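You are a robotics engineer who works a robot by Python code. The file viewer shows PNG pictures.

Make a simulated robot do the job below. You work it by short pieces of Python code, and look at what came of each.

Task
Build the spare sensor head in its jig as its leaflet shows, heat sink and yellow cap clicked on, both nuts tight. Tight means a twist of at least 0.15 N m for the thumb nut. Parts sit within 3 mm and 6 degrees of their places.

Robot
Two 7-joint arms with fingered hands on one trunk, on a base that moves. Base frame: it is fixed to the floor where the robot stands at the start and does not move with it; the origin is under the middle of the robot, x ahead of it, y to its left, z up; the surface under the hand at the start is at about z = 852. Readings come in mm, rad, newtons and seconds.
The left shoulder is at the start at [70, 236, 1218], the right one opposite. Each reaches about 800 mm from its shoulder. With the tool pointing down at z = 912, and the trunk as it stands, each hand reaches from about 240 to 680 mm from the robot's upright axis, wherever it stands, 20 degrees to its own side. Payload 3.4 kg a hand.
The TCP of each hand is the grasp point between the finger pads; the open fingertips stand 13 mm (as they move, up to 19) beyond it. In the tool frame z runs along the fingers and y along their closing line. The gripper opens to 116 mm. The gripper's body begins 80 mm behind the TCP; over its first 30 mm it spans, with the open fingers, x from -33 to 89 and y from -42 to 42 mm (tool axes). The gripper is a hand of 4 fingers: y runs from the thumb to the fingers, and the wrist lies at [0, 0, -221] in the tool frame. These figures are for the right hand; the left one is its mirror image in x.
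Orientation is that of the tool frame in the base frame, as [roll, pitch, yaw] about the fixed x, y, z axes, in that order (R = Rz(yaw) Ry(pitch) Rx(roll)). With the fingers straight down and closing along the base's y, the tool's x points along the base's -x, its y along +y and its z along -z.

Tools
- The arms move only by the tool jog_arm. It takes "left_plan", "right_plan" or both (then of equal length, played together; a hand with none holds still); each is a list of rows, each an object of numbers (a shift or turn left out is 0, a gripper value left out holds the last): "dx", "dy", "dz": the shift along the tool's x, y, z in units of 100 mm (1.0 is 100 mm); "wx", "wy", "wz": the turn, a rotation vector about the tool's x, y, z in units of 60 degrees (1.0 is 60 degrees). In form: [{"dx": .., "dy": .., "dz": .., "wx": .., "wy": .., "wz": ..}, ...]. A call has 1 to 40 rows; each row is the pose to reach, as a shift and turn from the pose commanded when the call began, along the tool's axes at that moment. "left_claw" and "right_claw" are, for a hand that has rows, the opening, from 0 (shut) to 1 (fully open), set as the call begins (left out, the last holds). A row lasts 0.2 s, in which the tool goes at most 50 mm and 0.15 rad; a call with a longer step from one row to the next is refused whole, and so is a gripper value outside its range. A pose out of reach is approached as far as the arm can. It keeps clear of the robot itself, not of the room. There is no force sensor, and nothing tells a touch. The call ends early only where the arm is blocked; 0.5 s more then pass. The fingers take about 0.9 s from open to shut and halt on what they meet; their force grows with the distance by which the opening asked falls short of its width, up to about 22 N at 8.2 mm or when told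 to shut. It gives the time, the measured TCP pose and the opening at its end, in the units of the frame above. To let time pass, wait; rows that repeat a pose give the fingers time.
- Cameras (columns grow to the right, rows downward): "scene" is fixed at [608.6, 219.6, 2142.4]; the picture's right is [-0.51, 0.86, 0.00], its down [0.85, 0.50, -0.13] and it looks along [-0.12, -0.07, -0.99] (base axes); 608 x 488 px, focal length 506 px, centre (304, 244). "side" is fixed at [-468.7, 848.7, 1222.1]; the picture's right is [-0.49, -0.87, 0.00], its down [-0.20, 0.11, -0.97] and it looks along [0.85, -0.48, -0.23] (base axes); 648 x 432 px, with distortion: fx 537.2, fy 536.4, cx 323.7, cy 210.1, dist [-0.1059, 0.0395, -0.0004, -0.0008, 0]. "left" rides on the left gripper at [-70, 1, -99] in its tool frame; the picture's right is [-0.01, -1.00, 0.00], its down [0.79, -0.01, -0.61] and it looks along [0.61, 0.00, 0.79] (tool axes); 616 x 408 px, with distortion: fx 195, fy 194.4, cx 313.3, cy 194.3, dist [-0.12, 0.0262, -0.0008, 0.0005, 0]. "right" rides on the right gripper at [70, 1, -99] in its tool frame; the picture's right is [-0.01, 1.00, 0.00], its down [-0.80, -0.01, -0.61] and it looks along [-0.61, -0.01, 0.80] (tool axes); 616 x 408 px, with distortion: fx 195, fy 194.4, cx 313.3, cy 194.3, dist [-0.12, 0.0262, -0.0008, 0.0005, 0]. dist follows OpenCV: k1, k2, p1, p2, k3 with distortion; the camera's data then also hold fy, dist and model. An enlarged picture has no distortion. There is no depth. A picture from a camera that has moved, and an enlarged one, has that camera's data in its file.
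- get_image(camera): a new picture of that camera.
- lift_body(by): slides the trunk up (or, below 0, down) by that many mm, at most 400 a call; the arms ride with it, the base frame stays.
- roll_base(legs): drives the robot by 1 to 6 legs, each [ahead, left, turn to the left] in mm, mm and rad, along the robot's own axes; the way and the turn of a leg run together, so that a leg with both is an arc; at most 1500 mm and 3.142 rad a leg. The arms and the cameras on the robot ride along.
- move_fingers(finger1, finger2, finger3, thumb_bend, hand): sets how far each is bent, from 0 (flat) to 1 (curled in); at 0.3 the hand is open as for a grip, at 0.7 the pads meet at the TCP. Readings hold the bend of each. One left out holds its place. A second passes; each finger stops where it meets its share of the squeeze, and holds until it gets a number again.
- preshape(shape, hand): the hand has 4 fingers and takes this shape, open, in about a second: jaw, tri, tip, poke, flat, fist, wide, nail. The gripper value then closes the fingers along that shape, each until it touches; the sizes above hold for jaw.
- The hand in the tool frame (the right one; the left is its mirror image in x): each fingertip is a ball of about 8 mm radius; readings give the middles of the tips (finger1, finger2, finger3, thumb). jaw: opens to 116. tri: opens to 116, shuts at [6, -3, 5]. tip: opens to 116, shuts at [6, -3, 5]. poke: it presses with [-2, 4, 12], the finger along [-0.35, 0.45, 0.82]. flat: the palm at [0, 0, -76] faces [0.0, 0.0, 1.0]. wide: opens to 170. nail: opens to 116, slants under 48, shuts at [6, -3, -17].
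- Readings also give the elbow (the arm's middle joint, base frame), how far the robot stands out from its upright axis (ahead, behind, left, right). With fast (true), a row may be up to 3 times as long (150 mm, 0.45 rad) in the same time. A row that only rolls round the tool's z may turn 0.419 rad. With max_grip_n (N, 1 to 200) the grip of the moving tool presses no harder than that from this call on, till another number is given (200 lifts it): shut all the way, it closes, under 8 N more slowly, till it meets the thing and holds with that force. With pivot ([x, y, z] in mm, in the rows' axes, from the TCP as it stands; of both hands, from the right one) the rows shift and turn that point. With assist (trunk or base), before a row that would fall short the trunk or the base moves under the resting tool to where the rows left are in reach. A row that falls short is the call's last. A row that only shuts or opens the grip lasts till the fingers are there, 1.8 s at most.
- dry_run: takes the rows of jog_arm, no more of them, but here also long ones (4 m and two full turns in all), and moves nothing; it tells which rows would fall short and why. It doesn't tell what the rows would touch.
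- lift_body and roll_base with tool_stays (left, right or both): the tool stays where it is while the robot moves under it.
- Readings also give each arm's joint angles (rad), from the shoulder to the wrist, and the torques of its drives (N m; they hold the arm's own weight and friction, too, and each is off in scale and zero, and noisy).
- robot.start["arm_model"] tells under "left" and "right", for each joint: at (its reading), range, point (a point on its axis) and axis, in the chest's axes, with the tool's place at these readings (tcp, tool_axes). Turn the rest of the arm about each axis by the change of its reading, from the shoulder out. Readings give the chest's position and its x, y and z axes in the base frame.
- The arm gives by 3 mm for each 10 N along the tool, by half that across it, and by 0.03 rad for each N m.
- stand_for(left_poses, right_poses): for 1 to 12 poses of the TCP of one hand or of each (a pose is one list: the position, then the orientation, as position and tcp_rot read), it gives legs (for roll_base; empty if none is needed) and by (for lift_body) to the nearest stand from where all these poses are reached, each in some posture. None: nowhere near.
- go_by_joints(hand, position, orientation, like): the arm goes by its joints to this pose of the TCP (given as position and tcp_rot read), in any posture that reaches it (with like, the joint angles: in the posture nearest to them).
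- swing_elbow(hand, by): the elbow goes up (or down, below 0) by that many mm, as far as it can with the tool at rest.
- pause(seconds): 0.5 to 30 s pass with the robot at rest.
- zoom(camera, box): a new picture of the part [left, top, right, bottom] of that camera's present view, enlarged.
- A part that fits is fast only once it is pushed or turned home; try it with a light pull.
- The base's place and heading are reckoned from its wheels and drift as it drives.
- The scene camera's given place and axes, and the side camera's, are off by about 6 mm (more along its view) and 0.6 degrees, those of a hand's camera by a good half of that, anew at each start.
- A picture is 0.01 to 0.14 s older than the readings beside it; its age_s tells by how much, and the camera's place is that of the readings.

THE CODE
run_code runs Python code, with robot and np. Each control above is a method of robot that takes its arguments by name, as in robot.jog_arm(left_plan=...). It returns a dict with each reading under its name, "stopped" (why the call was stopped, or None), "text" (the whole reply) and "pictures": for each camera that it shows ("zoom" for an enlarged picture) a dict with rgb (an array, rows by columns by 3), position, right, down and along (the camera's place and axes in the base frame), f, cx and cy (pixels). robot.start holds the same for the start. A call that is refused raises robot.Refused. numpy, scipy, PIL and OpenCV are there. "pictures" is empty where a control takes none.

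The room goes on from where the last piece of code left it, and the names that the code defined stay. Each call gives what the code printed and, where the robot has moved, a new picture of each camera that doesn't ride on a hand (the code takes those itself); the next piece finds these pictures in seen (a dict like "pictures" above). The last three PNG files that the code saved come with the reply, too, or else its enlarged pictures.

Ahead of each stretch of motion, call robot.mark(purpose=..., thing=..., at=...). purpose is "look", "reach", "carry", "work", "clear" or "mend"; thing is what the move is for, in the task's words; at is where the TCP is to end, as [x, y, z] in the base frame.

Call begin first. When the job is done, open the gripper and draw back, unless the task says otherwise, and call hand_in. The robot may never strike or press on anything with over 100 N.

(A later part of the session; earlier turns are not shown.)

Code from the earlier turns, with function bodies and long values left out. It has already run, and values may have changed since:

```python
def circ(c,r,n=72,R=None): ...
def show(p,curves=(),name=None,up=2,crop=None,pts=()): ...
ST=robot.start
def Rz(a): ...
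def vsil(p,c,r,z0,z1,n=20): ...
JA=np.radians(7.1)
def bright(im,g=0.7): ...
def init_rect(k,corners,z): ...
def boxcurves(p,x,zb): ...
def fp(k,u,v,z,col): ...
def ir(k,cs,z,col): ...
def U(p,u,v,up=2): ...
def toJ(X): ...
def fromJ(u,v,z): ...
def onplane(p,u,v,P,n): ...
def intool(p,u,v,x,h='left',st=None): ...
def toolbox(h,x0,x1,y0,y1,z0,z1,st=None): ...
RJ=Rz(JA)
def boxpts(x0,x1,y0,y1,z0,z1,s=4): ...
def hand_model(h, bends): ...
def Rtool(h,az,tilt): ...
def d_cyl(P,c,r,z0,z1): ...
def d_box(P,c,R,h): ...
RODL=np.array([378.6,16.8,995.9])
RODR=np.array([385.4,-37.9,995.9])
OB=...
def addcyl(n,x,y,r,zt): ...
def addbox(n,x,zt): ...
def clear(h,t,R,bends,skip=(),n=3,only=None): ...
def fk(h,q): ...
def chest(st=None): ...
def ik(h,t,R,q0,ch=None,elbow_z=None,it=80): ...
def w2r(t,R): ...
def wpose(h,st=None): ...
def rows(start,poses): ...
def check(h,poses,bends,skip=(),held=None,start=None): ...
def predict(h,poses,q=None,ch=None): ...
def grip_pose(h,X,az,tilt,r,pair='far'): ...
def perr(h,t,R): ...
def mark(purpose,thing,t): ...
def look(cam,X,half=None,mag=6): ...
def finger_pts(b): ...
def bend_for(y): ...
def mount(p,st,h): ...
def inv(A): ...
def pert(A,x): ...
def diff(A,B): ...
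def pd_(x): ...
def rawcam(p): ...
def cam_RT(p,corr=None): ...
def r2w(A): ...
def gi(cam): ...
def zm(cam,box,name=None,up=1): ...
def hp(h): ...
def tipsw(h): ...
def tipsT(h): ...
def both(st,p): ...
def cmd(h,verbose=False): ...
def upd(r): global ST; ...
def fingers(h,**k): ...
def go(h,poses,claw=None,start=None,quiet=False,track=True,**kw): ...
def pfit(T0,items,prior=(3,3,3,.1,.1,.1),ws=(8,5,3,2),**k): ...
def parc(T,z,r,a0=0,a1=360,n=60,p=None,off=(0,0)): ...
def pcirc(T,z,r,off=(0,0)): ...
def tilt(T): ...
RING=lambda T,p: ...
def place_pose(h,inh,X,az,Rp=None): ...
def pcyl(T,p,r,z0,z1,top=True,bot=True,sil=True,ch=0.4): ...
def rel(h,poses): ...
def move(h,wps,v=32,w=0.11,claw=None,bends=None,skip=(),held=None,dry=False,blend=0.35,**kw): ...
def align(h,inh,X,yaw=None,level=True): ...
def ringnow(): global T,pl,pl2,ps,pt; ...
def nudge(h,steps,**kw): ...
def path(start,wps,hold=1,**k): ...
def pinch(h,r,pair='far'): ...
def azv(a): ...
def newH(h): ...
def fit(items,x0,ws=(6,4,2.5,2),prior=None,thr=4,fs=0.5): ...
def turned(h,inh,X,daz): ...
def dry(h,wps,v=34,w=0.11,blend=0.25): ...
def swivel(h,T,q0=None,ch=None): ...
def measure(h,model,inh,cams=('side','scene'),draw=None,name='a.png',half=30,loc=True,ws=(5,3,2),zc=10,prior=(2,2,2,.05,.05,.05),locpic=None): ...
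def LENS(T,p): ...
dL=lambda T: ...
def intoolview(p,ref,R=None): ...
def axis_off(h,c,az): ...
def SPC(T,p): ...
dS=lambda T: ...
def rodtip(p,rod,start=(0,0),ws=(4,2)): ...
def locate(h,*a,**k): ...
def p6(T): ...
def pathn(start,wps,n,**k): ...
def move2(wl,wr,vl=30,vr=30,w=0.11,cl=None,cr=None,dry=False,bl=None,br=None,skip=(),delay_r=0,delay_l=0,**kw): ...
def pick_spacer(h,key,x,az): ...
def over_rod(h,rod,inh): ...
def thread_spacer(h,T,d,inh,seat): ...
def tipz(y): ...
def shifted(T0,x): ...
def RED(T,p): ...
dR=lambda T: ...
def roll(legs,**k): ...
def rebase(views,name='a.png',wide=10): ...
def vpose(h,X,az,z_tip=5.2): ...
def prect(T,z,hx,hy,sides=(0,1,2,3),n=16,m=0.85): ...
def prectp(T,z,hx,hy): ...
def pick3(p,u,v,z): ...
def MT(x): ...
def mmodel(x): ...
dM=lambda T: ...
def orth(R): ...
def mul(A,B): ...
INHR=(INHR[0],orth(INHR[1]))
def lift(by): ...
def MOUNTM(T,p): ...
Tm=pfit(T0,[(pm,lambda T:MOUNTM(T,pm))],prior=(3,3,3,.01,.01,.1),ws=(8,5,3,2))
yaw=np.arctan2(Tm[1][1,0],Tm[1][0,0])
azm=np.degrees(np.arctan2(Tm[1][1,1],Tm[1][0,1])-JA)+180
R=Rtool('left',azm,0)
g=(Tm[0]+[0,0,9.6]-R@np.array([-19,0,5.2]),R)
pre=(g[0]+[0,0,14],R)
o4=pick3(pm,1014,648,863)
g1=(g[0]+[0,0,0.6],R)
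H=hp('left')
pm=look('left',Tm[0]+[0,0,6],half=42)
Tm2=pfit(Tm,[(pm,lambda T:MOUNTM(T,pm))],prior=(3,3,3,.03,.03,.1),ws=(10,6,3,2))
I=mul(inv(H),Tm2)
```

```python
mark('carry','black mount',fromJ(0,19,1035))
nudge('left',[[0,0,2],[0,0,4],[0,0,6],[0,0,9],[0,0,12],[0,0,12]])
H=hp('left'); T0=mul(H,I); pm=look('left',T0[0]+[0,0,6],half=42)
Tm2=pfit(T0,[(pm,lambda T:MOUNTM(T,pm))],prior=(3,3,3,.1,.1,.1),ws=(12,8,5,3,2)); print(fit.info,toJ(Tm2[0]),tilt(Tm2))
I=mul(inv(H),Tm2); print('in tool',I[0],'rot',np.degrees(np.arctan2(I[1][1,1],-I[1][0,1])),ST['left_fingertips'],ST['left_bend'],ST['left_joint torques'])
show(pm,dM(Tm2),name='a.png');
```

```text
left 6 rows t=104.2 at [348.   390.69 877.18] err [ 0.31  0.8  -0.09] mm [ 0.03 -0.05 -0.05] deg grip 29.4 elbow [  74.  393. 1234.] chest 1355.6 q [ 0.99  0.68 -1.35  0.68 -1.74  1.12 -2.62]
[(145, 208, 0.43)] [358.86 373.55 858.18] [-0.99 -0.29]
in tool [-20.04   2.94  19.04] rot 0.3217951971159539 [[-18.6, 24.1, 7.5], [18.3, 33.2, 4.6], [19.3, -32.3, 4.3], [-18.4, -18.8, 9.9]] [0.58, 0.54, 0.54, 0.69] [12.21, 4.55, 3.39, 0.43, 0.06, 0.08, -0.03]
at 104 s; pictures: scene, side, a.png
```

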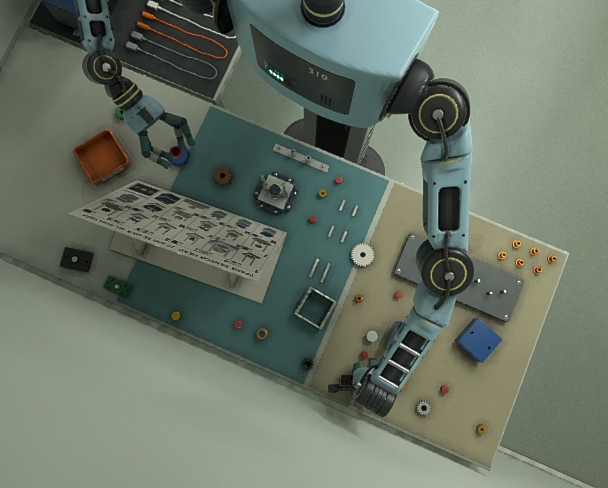

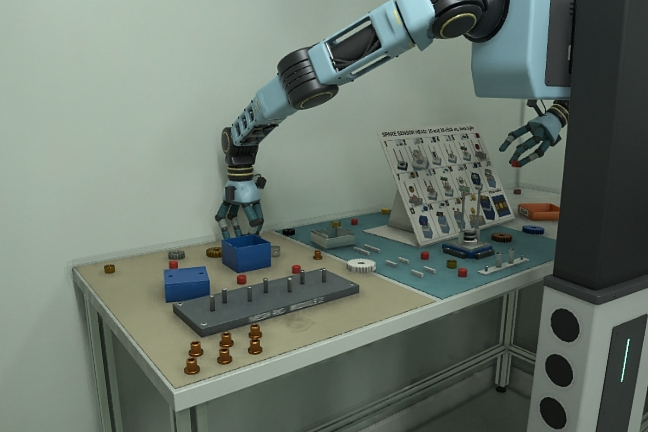

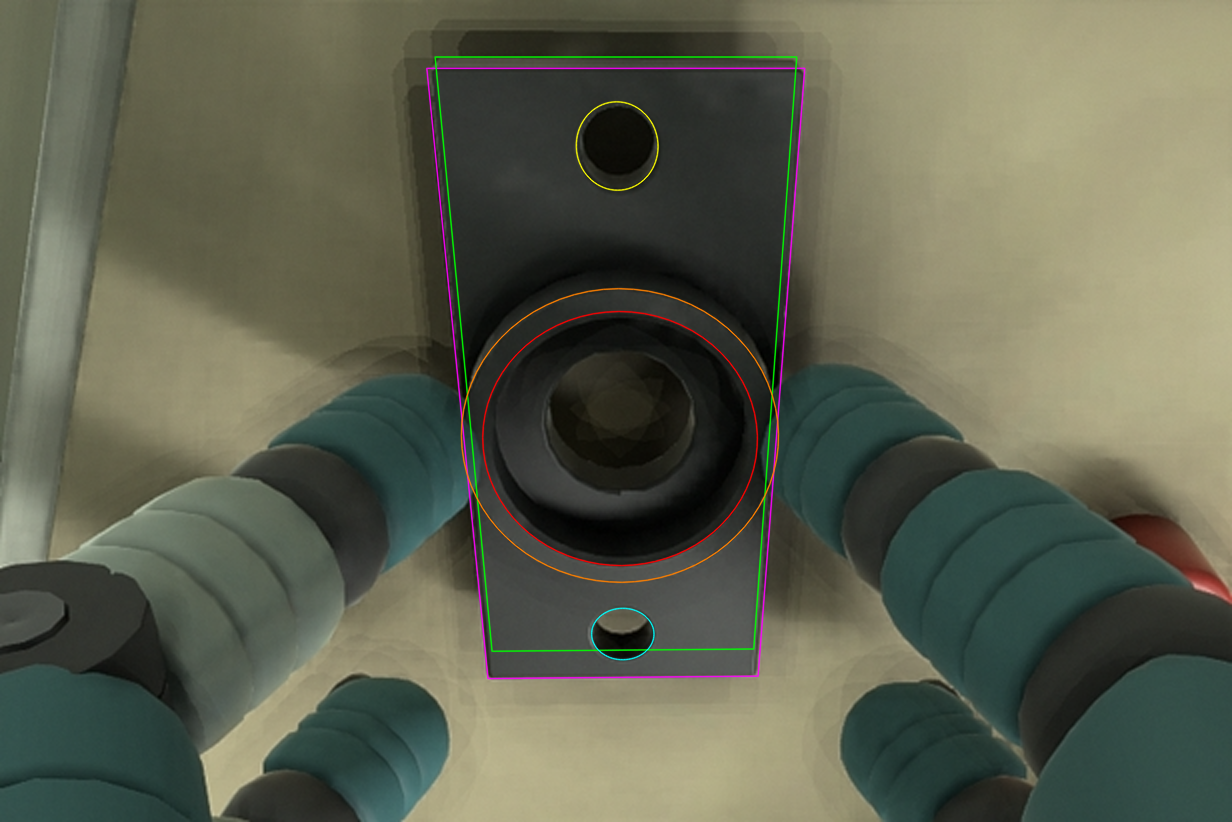

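```python
INHM=I; MREF=pm
lift(50)
H=hp('left'); T0=mul(H,INHM); pm=look('left',T0[0]+[0,0,6],half=42)
Tm2=pfit(T0,[(pm,lambda T:MOUNTM(T,pm))],prior=(3,3,3,.1,.1,.1),ws=(8,5,3,2)); print(fit.info,toJ(Tm2[0]),tilt(Tm2))
I=mul(inv(H),Tm2); print('in tool',I[0],'rot',np.degrees(np.arctan2(I[1][1,1],-I[1][0,1])),ST['left_fingertips'])
INHM=I
del OB['mount']
def hand_at(h,inh,X,yaw):
    return align(h,inh,X,yaw)
# part y (long axis, towards the camera) must point to -v
yawJ=JA+np.pi
hov=align('left',INHM,fromJ(-0.7,0.6,1005),yawJ); print(toJ(hov[0]),np.degrees(np.arctan2(hov[1][1,0],hov[1][0,0])-JA))
w1=(fromJ(250,380,1000),H[1]); w2=(fromJ(20,220,1040),hov[1]); w3=(hov[0]+[0,0,12],hov[1])
heldM=(INHM[0]+boxpts(-17,17,-34,34,0,12)[:,:3]@INHM[1].T)
move('left',[w1,w2,w3,hov],v=30,bends=[.58,.54,.54,.6],held=heldM,dry=True);
```

```text
chest 1407.0 t 105.4
[(146, 208, 0.44)] [359.69 373.67 907.53] [-1.21 -0.8 ]
in tool [-19.91   2.92  19.37] rot 0.17726821552093872 [[-18.6, 24.1, 7.5], [18.3, 33.2, 4.6], [19.3, -32.3, 4.3], [-18.4, -18.8, 9.9]]
[  -3.09   20.63 1024.32] 89.83045347311194
clear [(9.0, 'held:rodL', 23), (9.0, 'held:rodR', 23), (27.6, 'rodL', 23, [19.0, 31.0, 5.0]), (30.7, 'wall', 0, [-19.0, 48.0, -38.0])]
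25 left hand would fall short: row 16 (row 16: joint 4 at its end (1 is at the shoulder); short by 10.0 mm and 0.0 rad; another posture of the arm reaches the last pose; with assist the robot looks for a place from which the rows are in reach) [ 0.81  0.4  -1.57  2.16 -2.3   1.69 -1.32] 11.0 elbow [  59.  321. 1226.]
at 105 s; pictures: scene, side, 478_zoom.png
```

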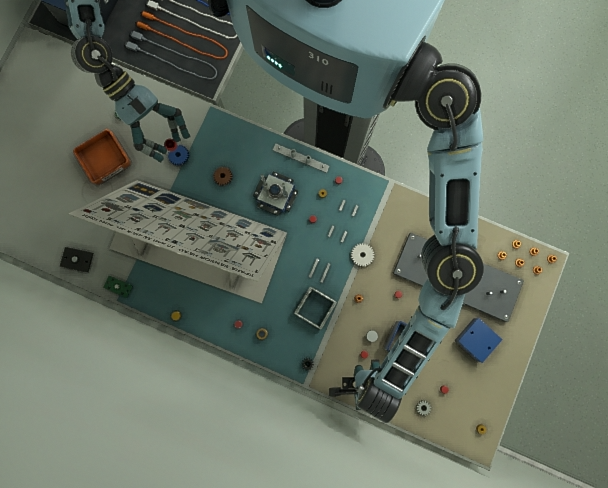

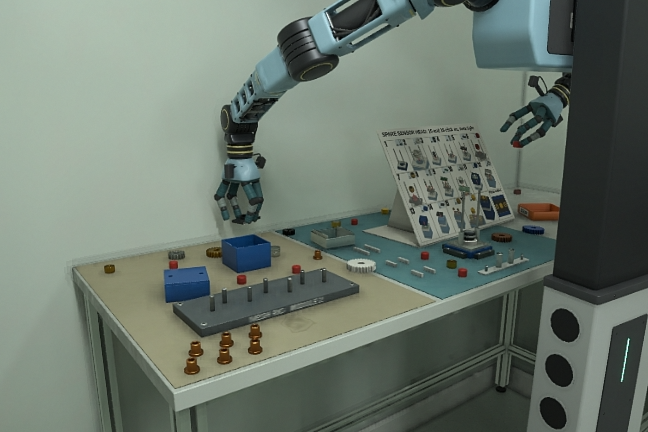

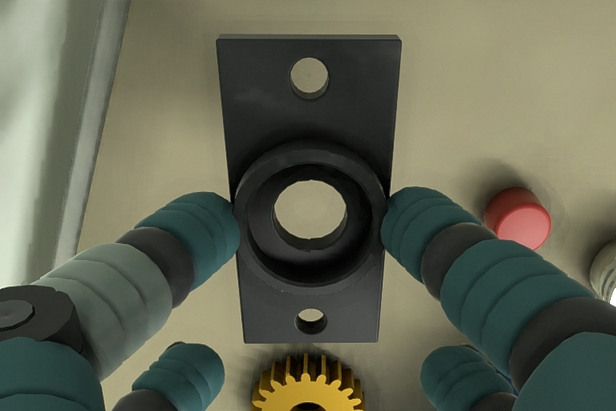

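```python
w1=(fromJ(280,370,975),H[1]); w2=(fromJ(110,200,1010),hov[1]); w3=(fromJ(35,60,1032),hov[1])
move('left',[w1,w2,w3,hov],v=30,bends=[.58,.54,.54,.6],held=heldM,dry=True);
```

```text
clear [(9.0, 'held:rodL', 21), (9.0, 'held:rodR', 21), (20.2, 'rodL', 19, [-19.0, -23.0, 5.0]), (30.6, 'wall', 0, [-19.0, 48.0, -38.0])]
23 every row is in reach [ 0.85  0.4  -1.6   2.16 -2.28  1.66 -1.29] 0.0 elbow [  65.  320. 1233.]
at 105 s; pictures: scene, side
```

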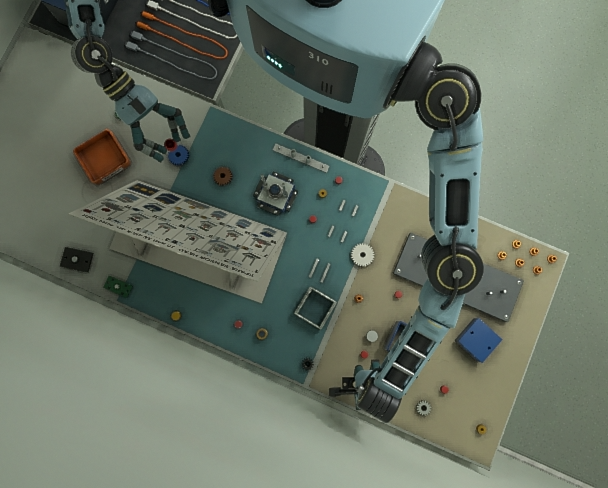

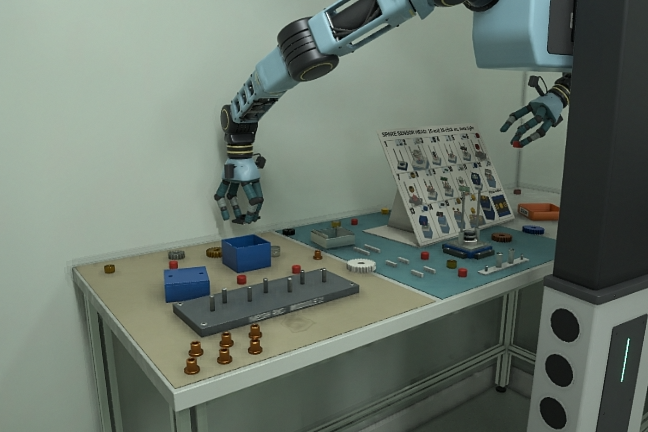

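```python
hov=align('left',INHM,fromJ(-0.7,0.6,1002.5),yawJ)
move('left',[w1,w2,w3,hov],v=30);
locate('left',look('left',fromJ(0,0,865),half=75))
H=hp('left'); T0=mul(H,INHM); pm=look('left',T0[0]+[0,0,6],half=42); ps=look('side',T0[0]+[0,0,6])
Tm2=pfit(T0,[(pm,lambda T:MOUNTM(T,pm))],prior=(3,3,3,.1,.1,.1),ws=(8,5,3,2)); print(fit.info,toJ(Tm2[0]),tilt(Tm2),np.degrees(np.arctan2(Tm2[1][1,0],Tm2[1][0,0])-JA))
I=mul(inv(H),Tm2); print('in tool',I[0],ST['left_fingertips'])
show(pm,dM(Tm2)+[circ(RODL,1.78),circ(RODR,1.78)],name='a.png'); show(ps,dM(Tm2)+[circ(RODL,1.78),circ(RODR,1.78)],name='b.png');
```

```text
left 23 rows t=111.1 at [  -6.22   21.73 1022.12] err [-2.62  1.04  0.08] mm [ 0.12 -0.07 -0.33] deg grip 29.3 elbow [  62.  319. 1232.] chest 1407.7 q [ 0.83  0.4  -1.6   2.16 -2.3   1.67 -1.3 ]
locate left [('jf_l', 0.1), ('jf_r', 0.3), ('jn_l', 0.6), ('jn_r', 0.2), ('jr_f', 0.1), ('jr_n', 0.5)] shift [-0.01  0.46  0.45] mm [-0.03 -0.05 -0.1 ] deg
[(143, 208, 0.42)] [  -3.63    1.75 1002.92] [ 0.26 -1.04] -180.13920137150143
in tool [-20.32   3.21  19.68] [[-18.6, 24.1, 7.5], [18.3, 33.2, 4.6], [19.3, -32.3, 4.3], [-18.4, -18.8, 9.9]]
at 111 s; pictures: scene, side, a.png, b.png
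```

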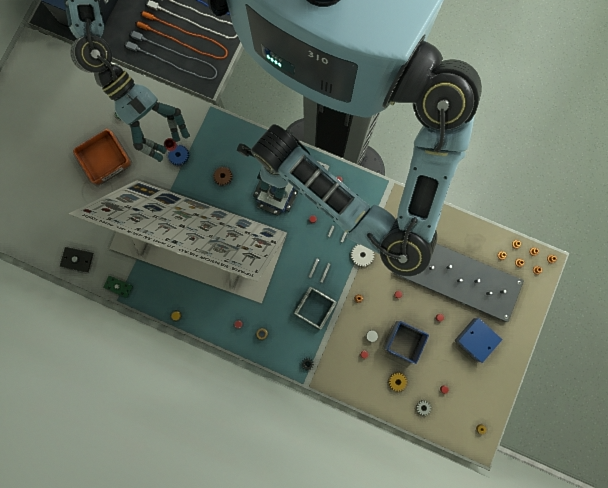

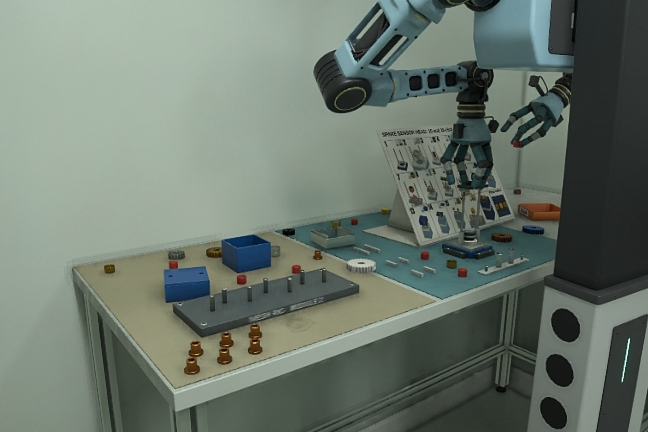

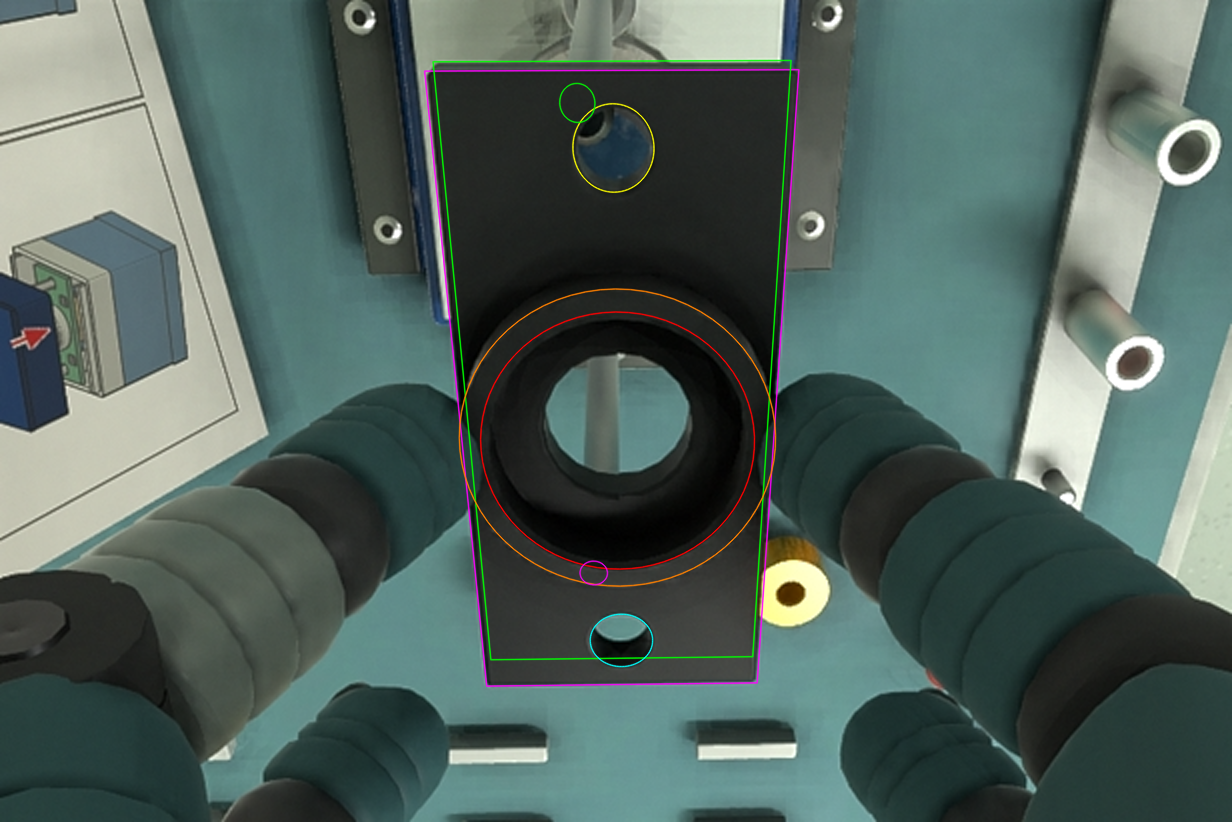

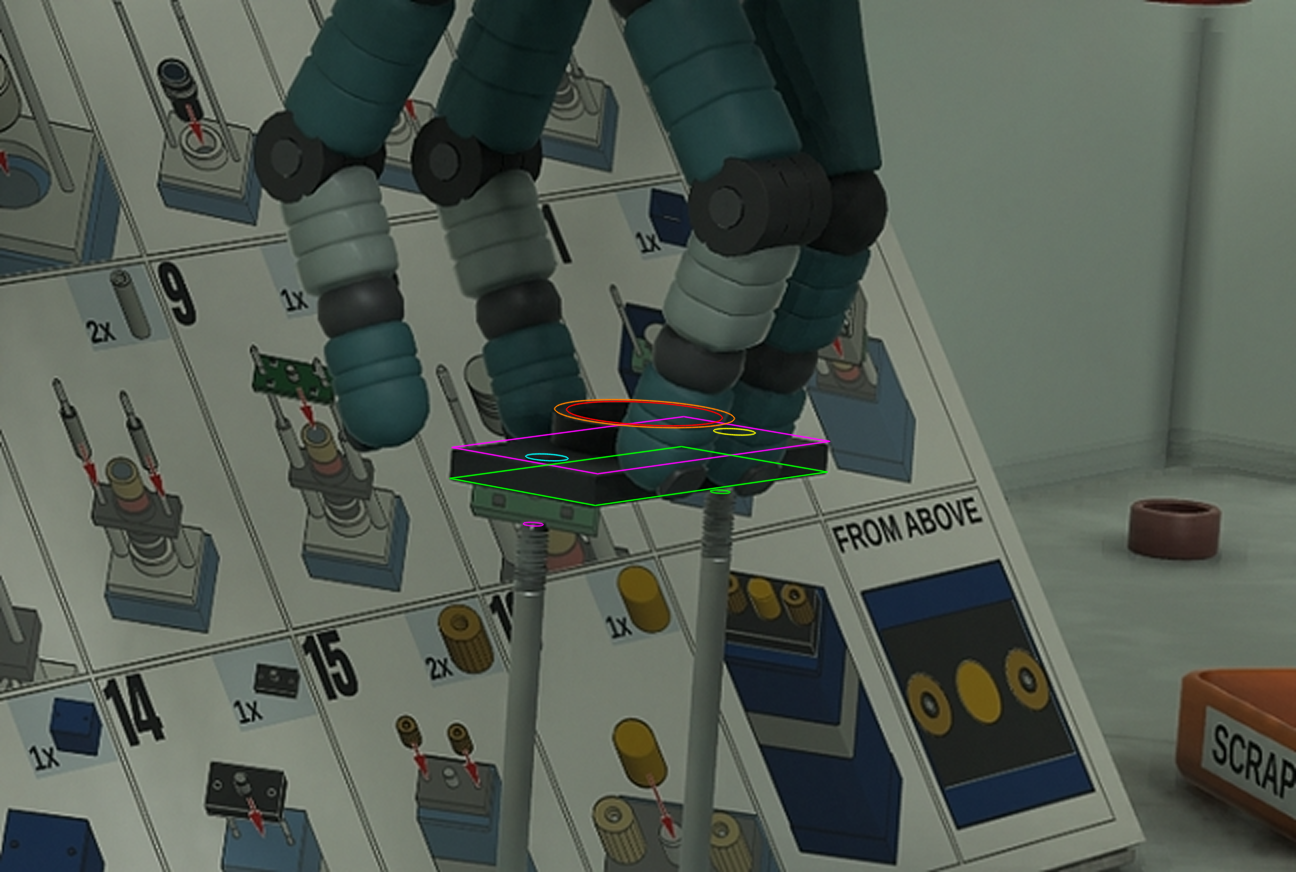

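```python
INHM=I
nudge('left',[[1.5,-0.6,-1],[2.7,-1.0,-3],[2.7,-1.0,-4],[2.7,-1.0,-4]])
def rodsil(p,rod,z0,z1,x): return vsil(p,rod[:2]+RJ[:2,:2]@x,2.78,z0,z1)
def mmeas(inh,model=None,draw=None,h='left',half=42,zc=6,loc=True):
    if loc: locate(h,look(h,fromJ(0,0,865),half=75))
    H=hp(h); T0=mul(H,inh); c=T0[0]+[0,0,zc]; pm=look(h,c,half=half); ps=look('side',c)
    T=pfit(T0,[(pm,lambda T:model(T,pm))],prior=(3,3,3,.1,.1,.1),ws=(8,5,3,2)); I=mul(inv(H),T)
    print(fit.info,'at',toJ(T[0]),'tilt',tilt(T),'yaw %.2f'%((np.degrees(np.arctan2(T[1][1,0],T[1][0,0])-JA)+90)%180-90),'in tool',I[0],'torques',ST[h+'_joint torques'])
    rods=[circ(RODL,1.78),circ(RODR,1.78)]+[np.array([r_+RJ@[s*2.78,0,-2],r_+RJ@[s*2.78,0,-92]]) for r_ in (RODL,RODR) for s in(1,-1)]
    show(pm,draw(T)+rods,name='a.png'); show(ps,draw(T)+rods[:2],name='b.png'); mmeas.P=(pm,ps)
    return T,I
Tm2,I=mmeas(INHM,MOUNTM,dM)
```

```text
left 4 rows t=112.0 at [  -3.7    20.32 1017.74] err [-0.6  -0.81 -0.49] mm [ 0.11 -0.05 -0.1 ] deg grip 29.3 elbow [  62.  320. 1228.] chest 1407.7 q [ 0.83  0.39 -1.61  2.15 -2.3   1.66 -1.31]
locate left [('jf_l', 0.1), ('jf_r', 0.2), ('jn_l', 0.3), ('jn_r', 0.1), ('jr_f', 0.1), ('jr_n', 0.5)] shift [0.14 0.95 1.11] mm [ 0.01 -0.   -0.05] deg
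[(142, 208, 0.42)] at [ -0.95   0.83 999.2 ] tilt [ 0.51 -0.95] yaw -0.06 in tool [-20.31   3.17  19.67] torques [6.41, -2.21, 3.7, 2.91, -0.04, -0.01, -0.01]
at 112 s; pictures: scene, side, a.png, b.png
```

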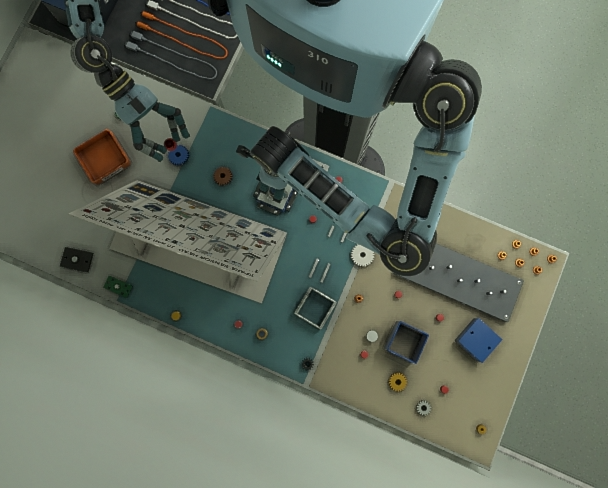

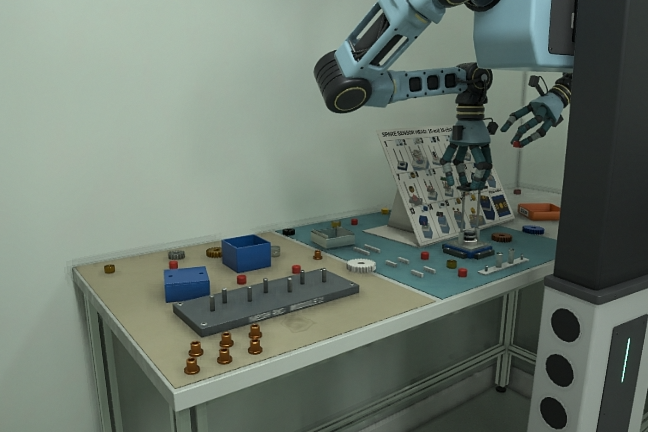

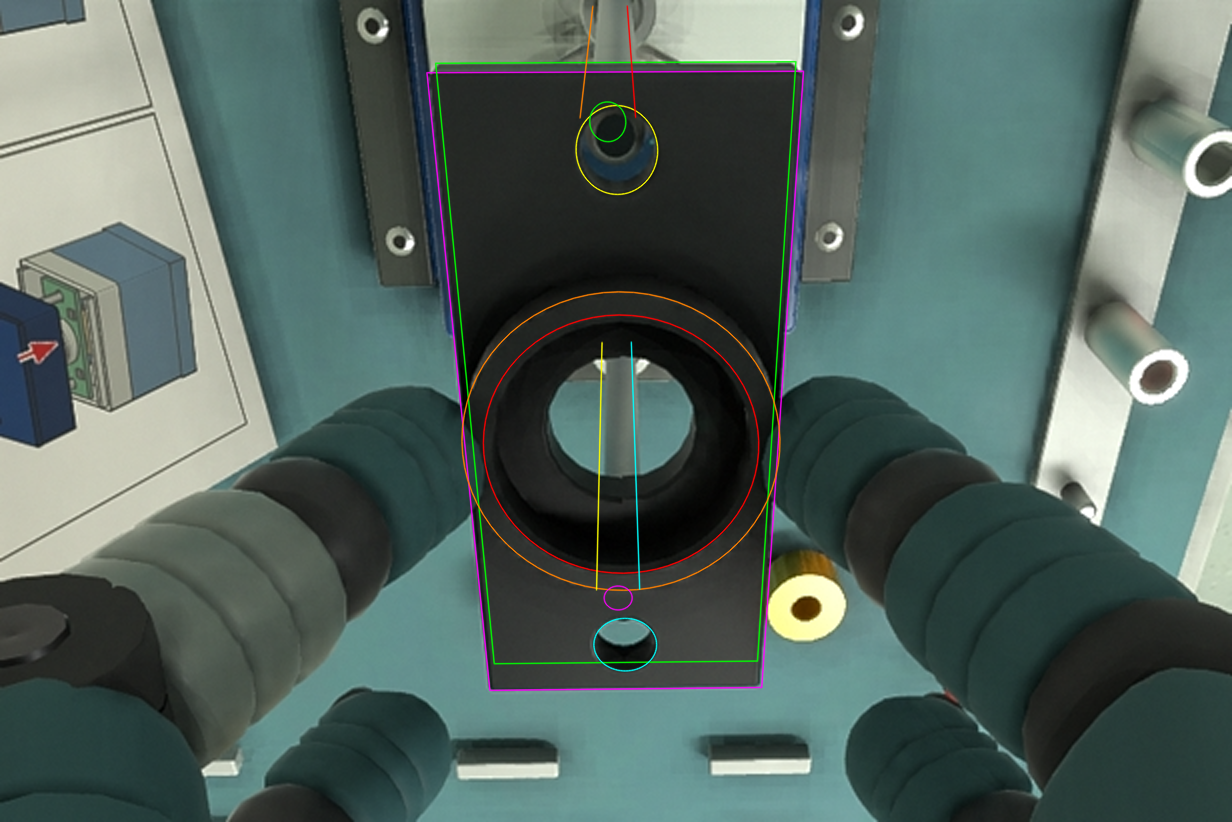

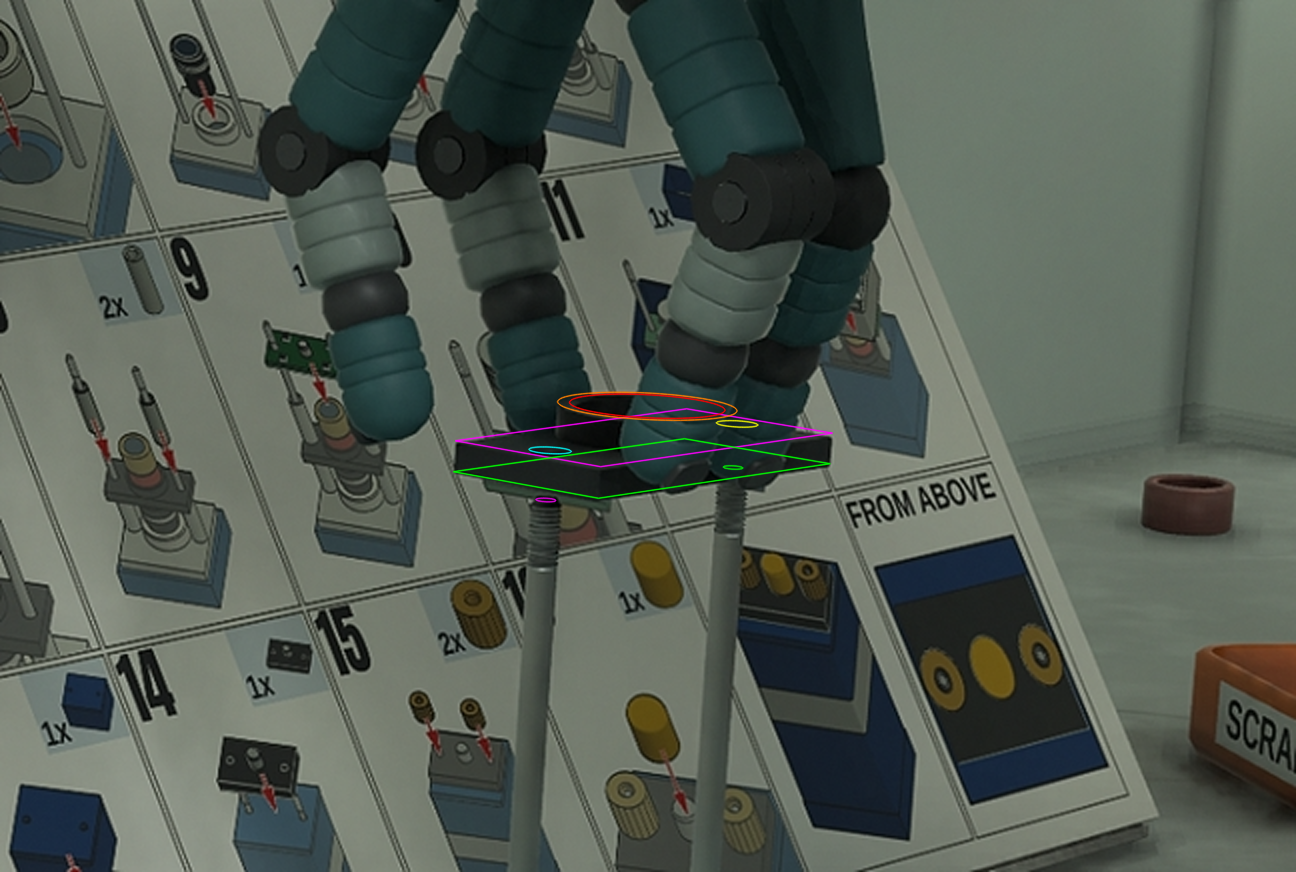

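```python
INHM=I
d=[0.3,0.1]
nudge('left',[[*d,-1],[*d,-3],[*d,-6],[*d,-9],[*d,-13],[*d,-16],[*d,-16]])
Tm2,I=mmeas(INHM,MOUNTM,dM)
```

```text
left 7 rows t=113.8 at [  -3.66   21.37 1000.33] err [-0.68 -0.03 -2.12] mm [ 0.13 -0.07 -0.05] deg grip 29.3 elbow [  59.  323. 1224.] chest 1407.7 q [ 0.82  0.4  -1.63  2.11 -2.33  1.62 -1.32]
locate left [('jf_l', 0.1), ('jf_r', 0.3), ('jn_l', 0.2), ('jn_r', 0.1), ('jr_f', 0.1), ('jr_n', 0.5)] shift [0.25 0.26 1.52] mm [-0.02 -0.   -0.09] deg
[(134, 208, 0.4)] at [ -0.82   1.23 982.05] tilt [ 0.13 -0.97] yaw -0.16 in tool [-20.26   3.24  19.81] torques [6.98, -2.41, 3.92, 3.08, 0.08, -0.06, -0.08]
at 114 s; pictures: scene, side, a.png, b.png
```

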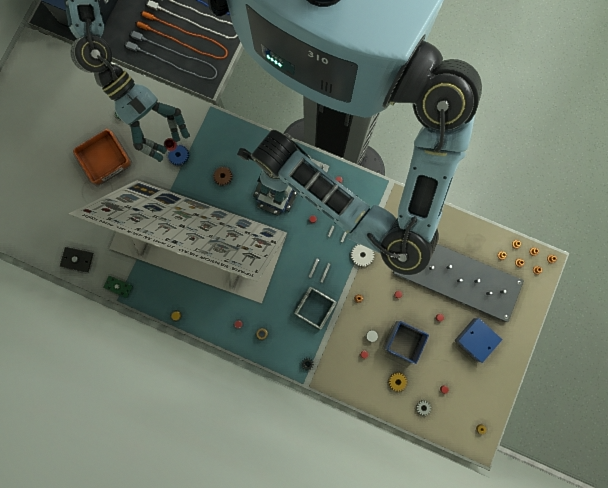

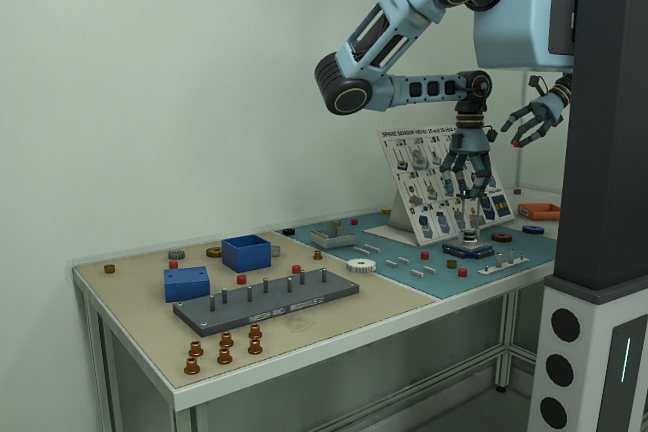

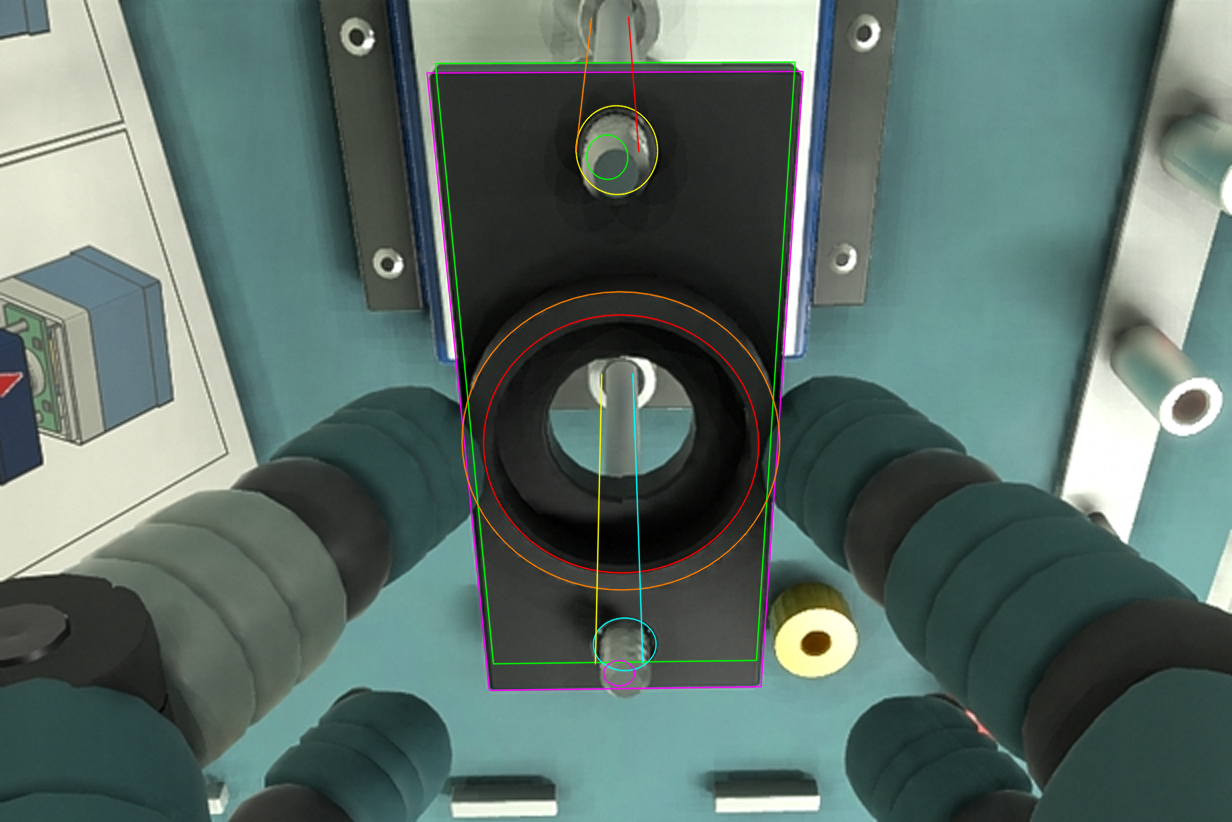

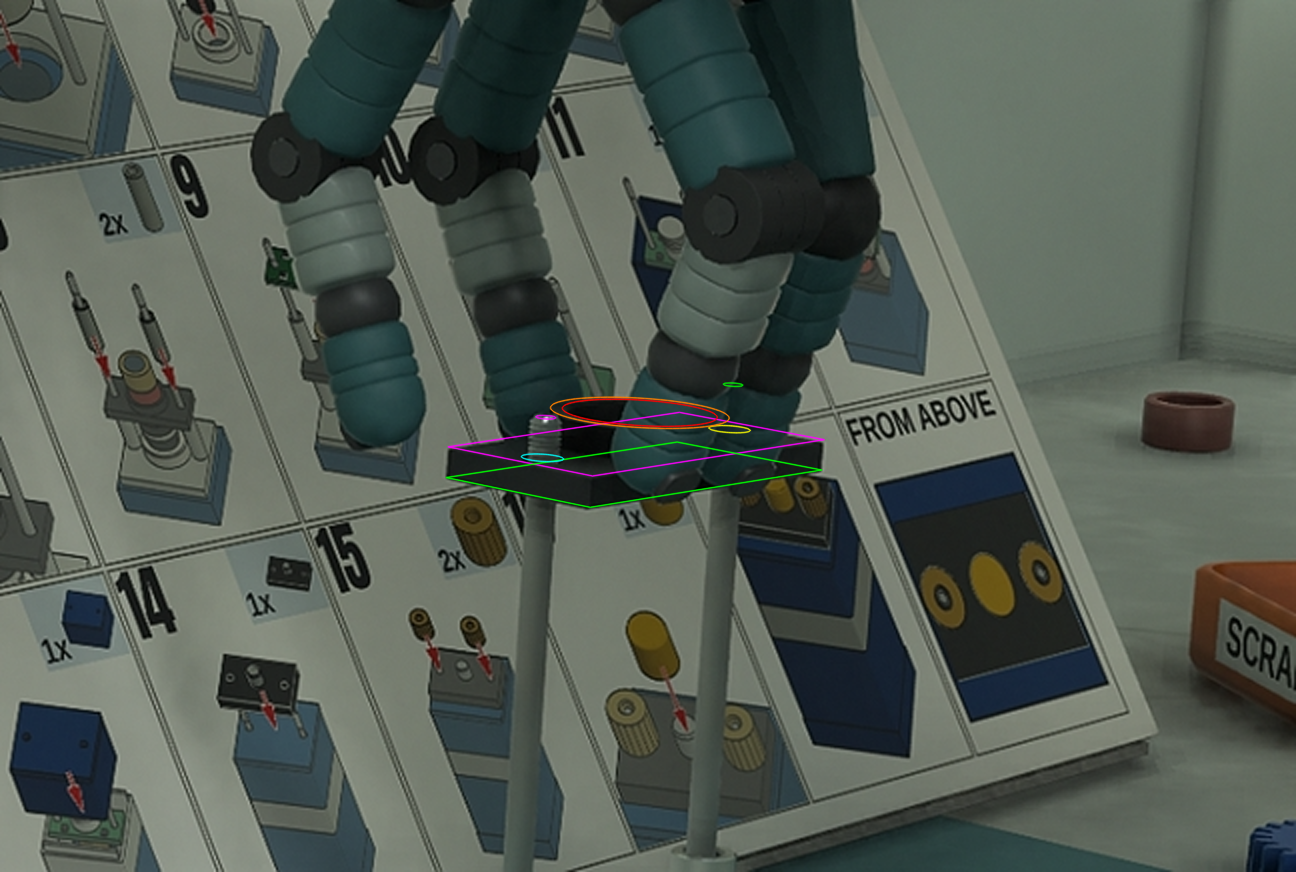

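```python
INHM=I
H=hp('left'); dz=904.0-Tm2[0][2]
move('left',[(H[0]+RJ@[0.2,-0.3,dz],H[1])],v=16)
Tm2,I=mmeas(INHM,MOUNTM,dM)
```

```text
left 9 rows t=115.8 at [ -2.68  20.84 923.83] err [ 0.36 -0.3  -0.26] mm [ 0.09 -0.   -0.09] deg grip 29.3 elbow [  43.  316. 1210.] chest 1407.7 q [ 0.74  0.37 -1.73  1.89 -2.44  1.43 -1.38]
locate left [('jf_l', 1.0), ('jf_r', 0.4), ('jn_r', 0.2), ('jr_f', 0.3), ('jr_n', 0.4)] shift [-0.07 -0.03  0.57] mm [ 0.02 -0.04  0.02] deg
[(113, 208, 0.46)] at [ -0.17   0.46 904.39] tilt [-0.35 -1.3 ] yaw -0.10 in tool [-20.25   3.26  20.  ] torques [6.06, -2.39, 3.36, 3.43, -0.06, -0.13, -0.02]
at 116 s; pictures: scene, side, a.png, b.png
```

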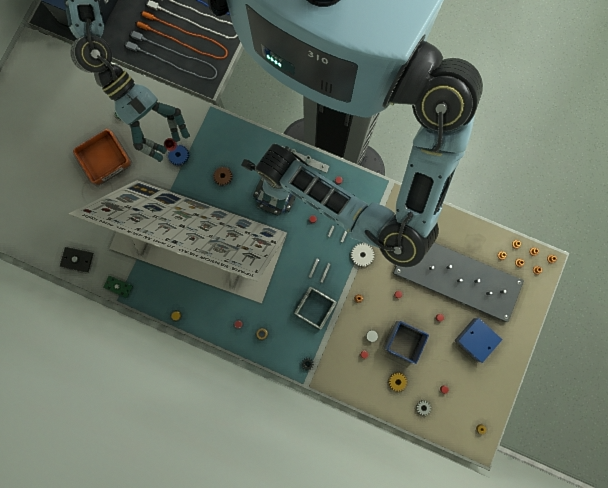

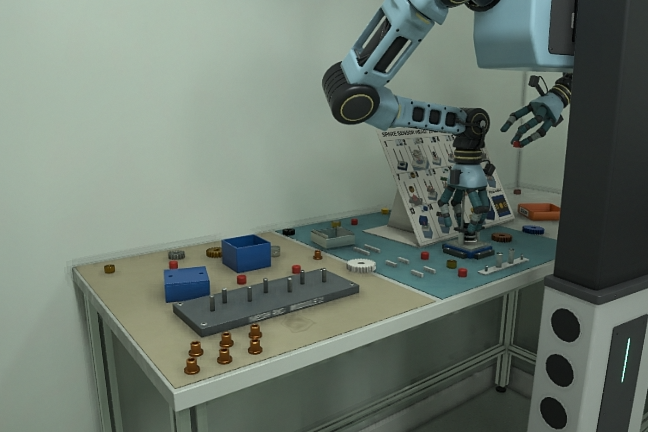

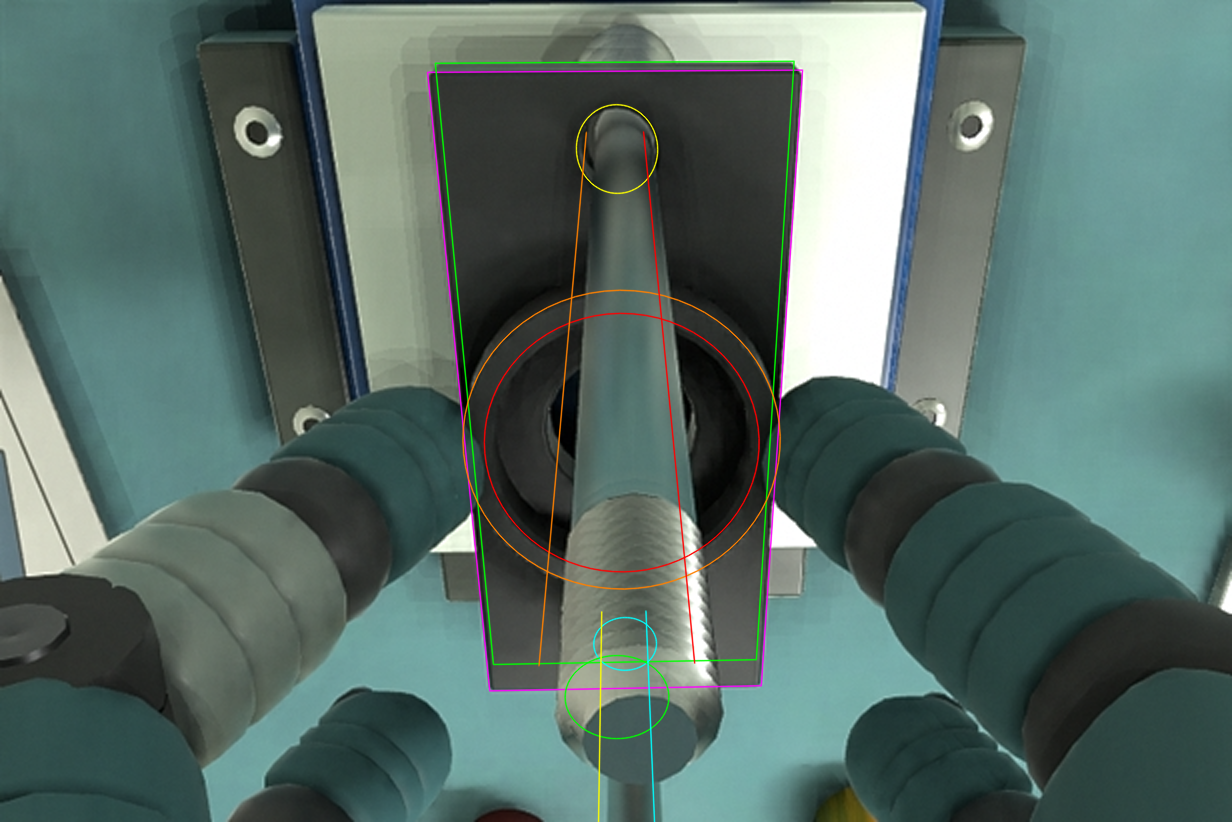

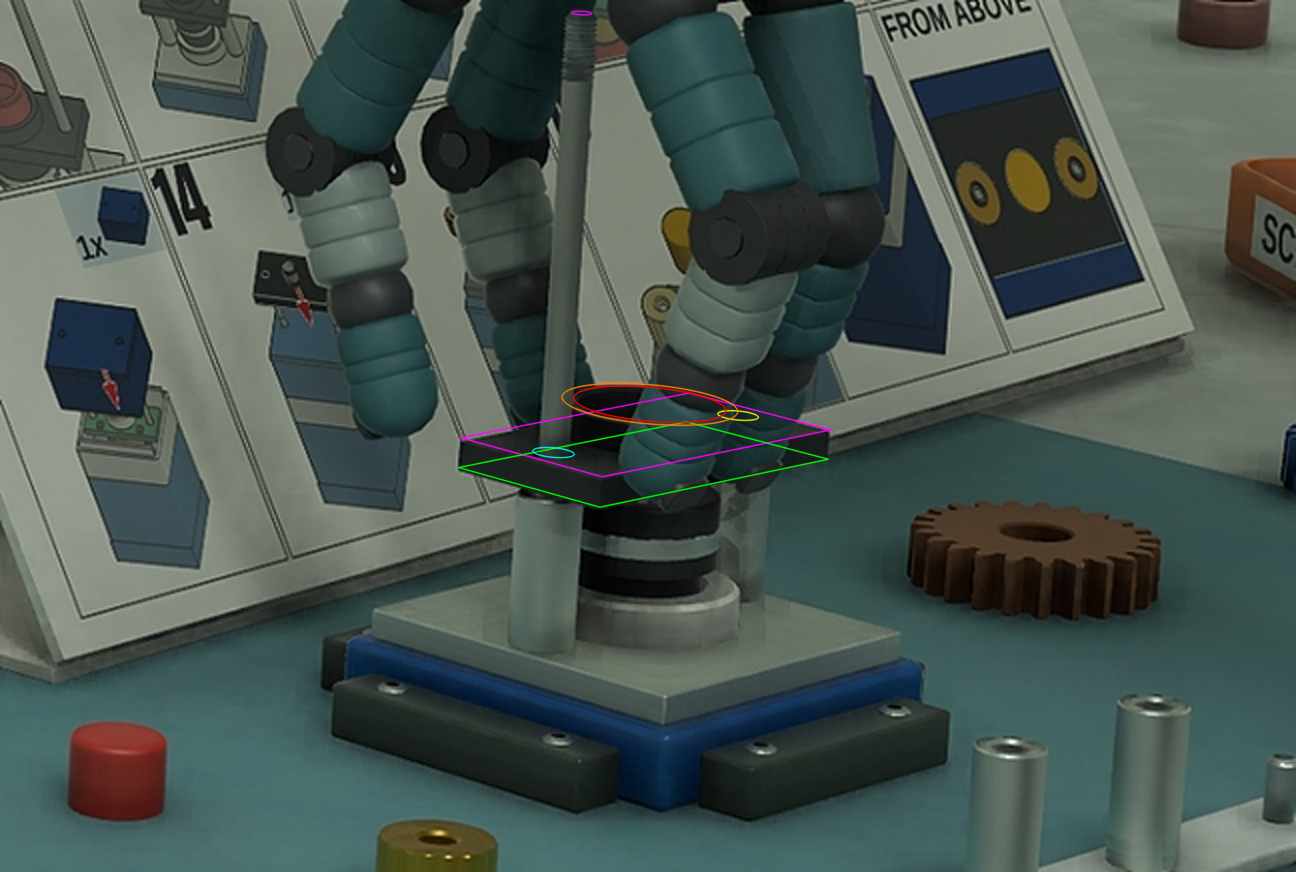

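```python
nudge('left',[[-0.2,0,-1.2],[-0.2,0,-1.2]],track=False)
mark('clear','black mount',hp('left')[0]+[0,0,40])
fingers('left',finger1=0.5,finger2=0.5,finger3=0.5,thumb_bend=0.5)
locate('left',look('left',fromJ(0,0,865),half=75))
T0=(fromJ(-0.4,0.6,903),Rz(yawJ)); pm=look('left',T0[0]+[0,0,6],half=42); ps=look('side',T0[0]+[0,0,6])
TM=pfit(T0,[(pm,lambda T:MOUNTM(T,pm)),(ps,lambda T:MOUNTM(T,ps))],prior=(3,3,3,.1,.1,.1),ws=(6,4,3,2)); print(fit.info,toJ(TM[0]),tilt(TM))
show(ps,dM(TM),name='b.png')
Tr,Ir=measure('right',RED,INHR,cams=('side',),draw=dR,loc=False,half=22,zc=6,prior=(2,2,2,.1,.1,.1)); print(Ir[0],INHR[0],ST['right_fingertips'])
```

```text
left 2 rows t=116.3 at [ -3.57  20.53 921.88] err [-0.39 -0.59 -1.09] mm [ 0.03 -0.   -0.01] deg grip 29.3 elbow [  43.  316. 1210.] chest 1407.7 q [ 0.74  0.37 -1.74  1.89 -2.44  1.42 -1.38]
t 117.7 bend [0.49, 0.5, 0.5, 0.5] tips [[-19.2, 38.4, 4.7], [19.7, 36.4, 4.7], [19.4, -37.2, 4.2], [-18.4, -38.2, 5.3]] w 60.2
locate left [('jf_r', 0.3), ('jn_l', 1.8), ('jn_r', 0.3), ('jr_f', 0.2), ('jr_n', 0.5)] shift [ 0.09 -0.25  0.4 ] mm [-0.08 -0.06 -0.07] deg
[(120, 208, 0.32), (29, 72, 0.43)] [ -1.13   0.17 903.4 ] [0.11 0.08]
part at [  35.69 -223.78 1074.78] tilt [-0.04 -0.18] yaw -6.61 [(80, 80, 0.29), (47, 76, 0.49)]
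[-26.82   0.61  14.96] [-26.4    1.08  14.57] [[19.4, 37.0, 5.2], [-19.0, 19.1, 7.8], [-19.0, -18.4, 6.7], [18.6, -36.5, 3.9]]
at 118 s; pictures: scene, side, b.png, a.png
```

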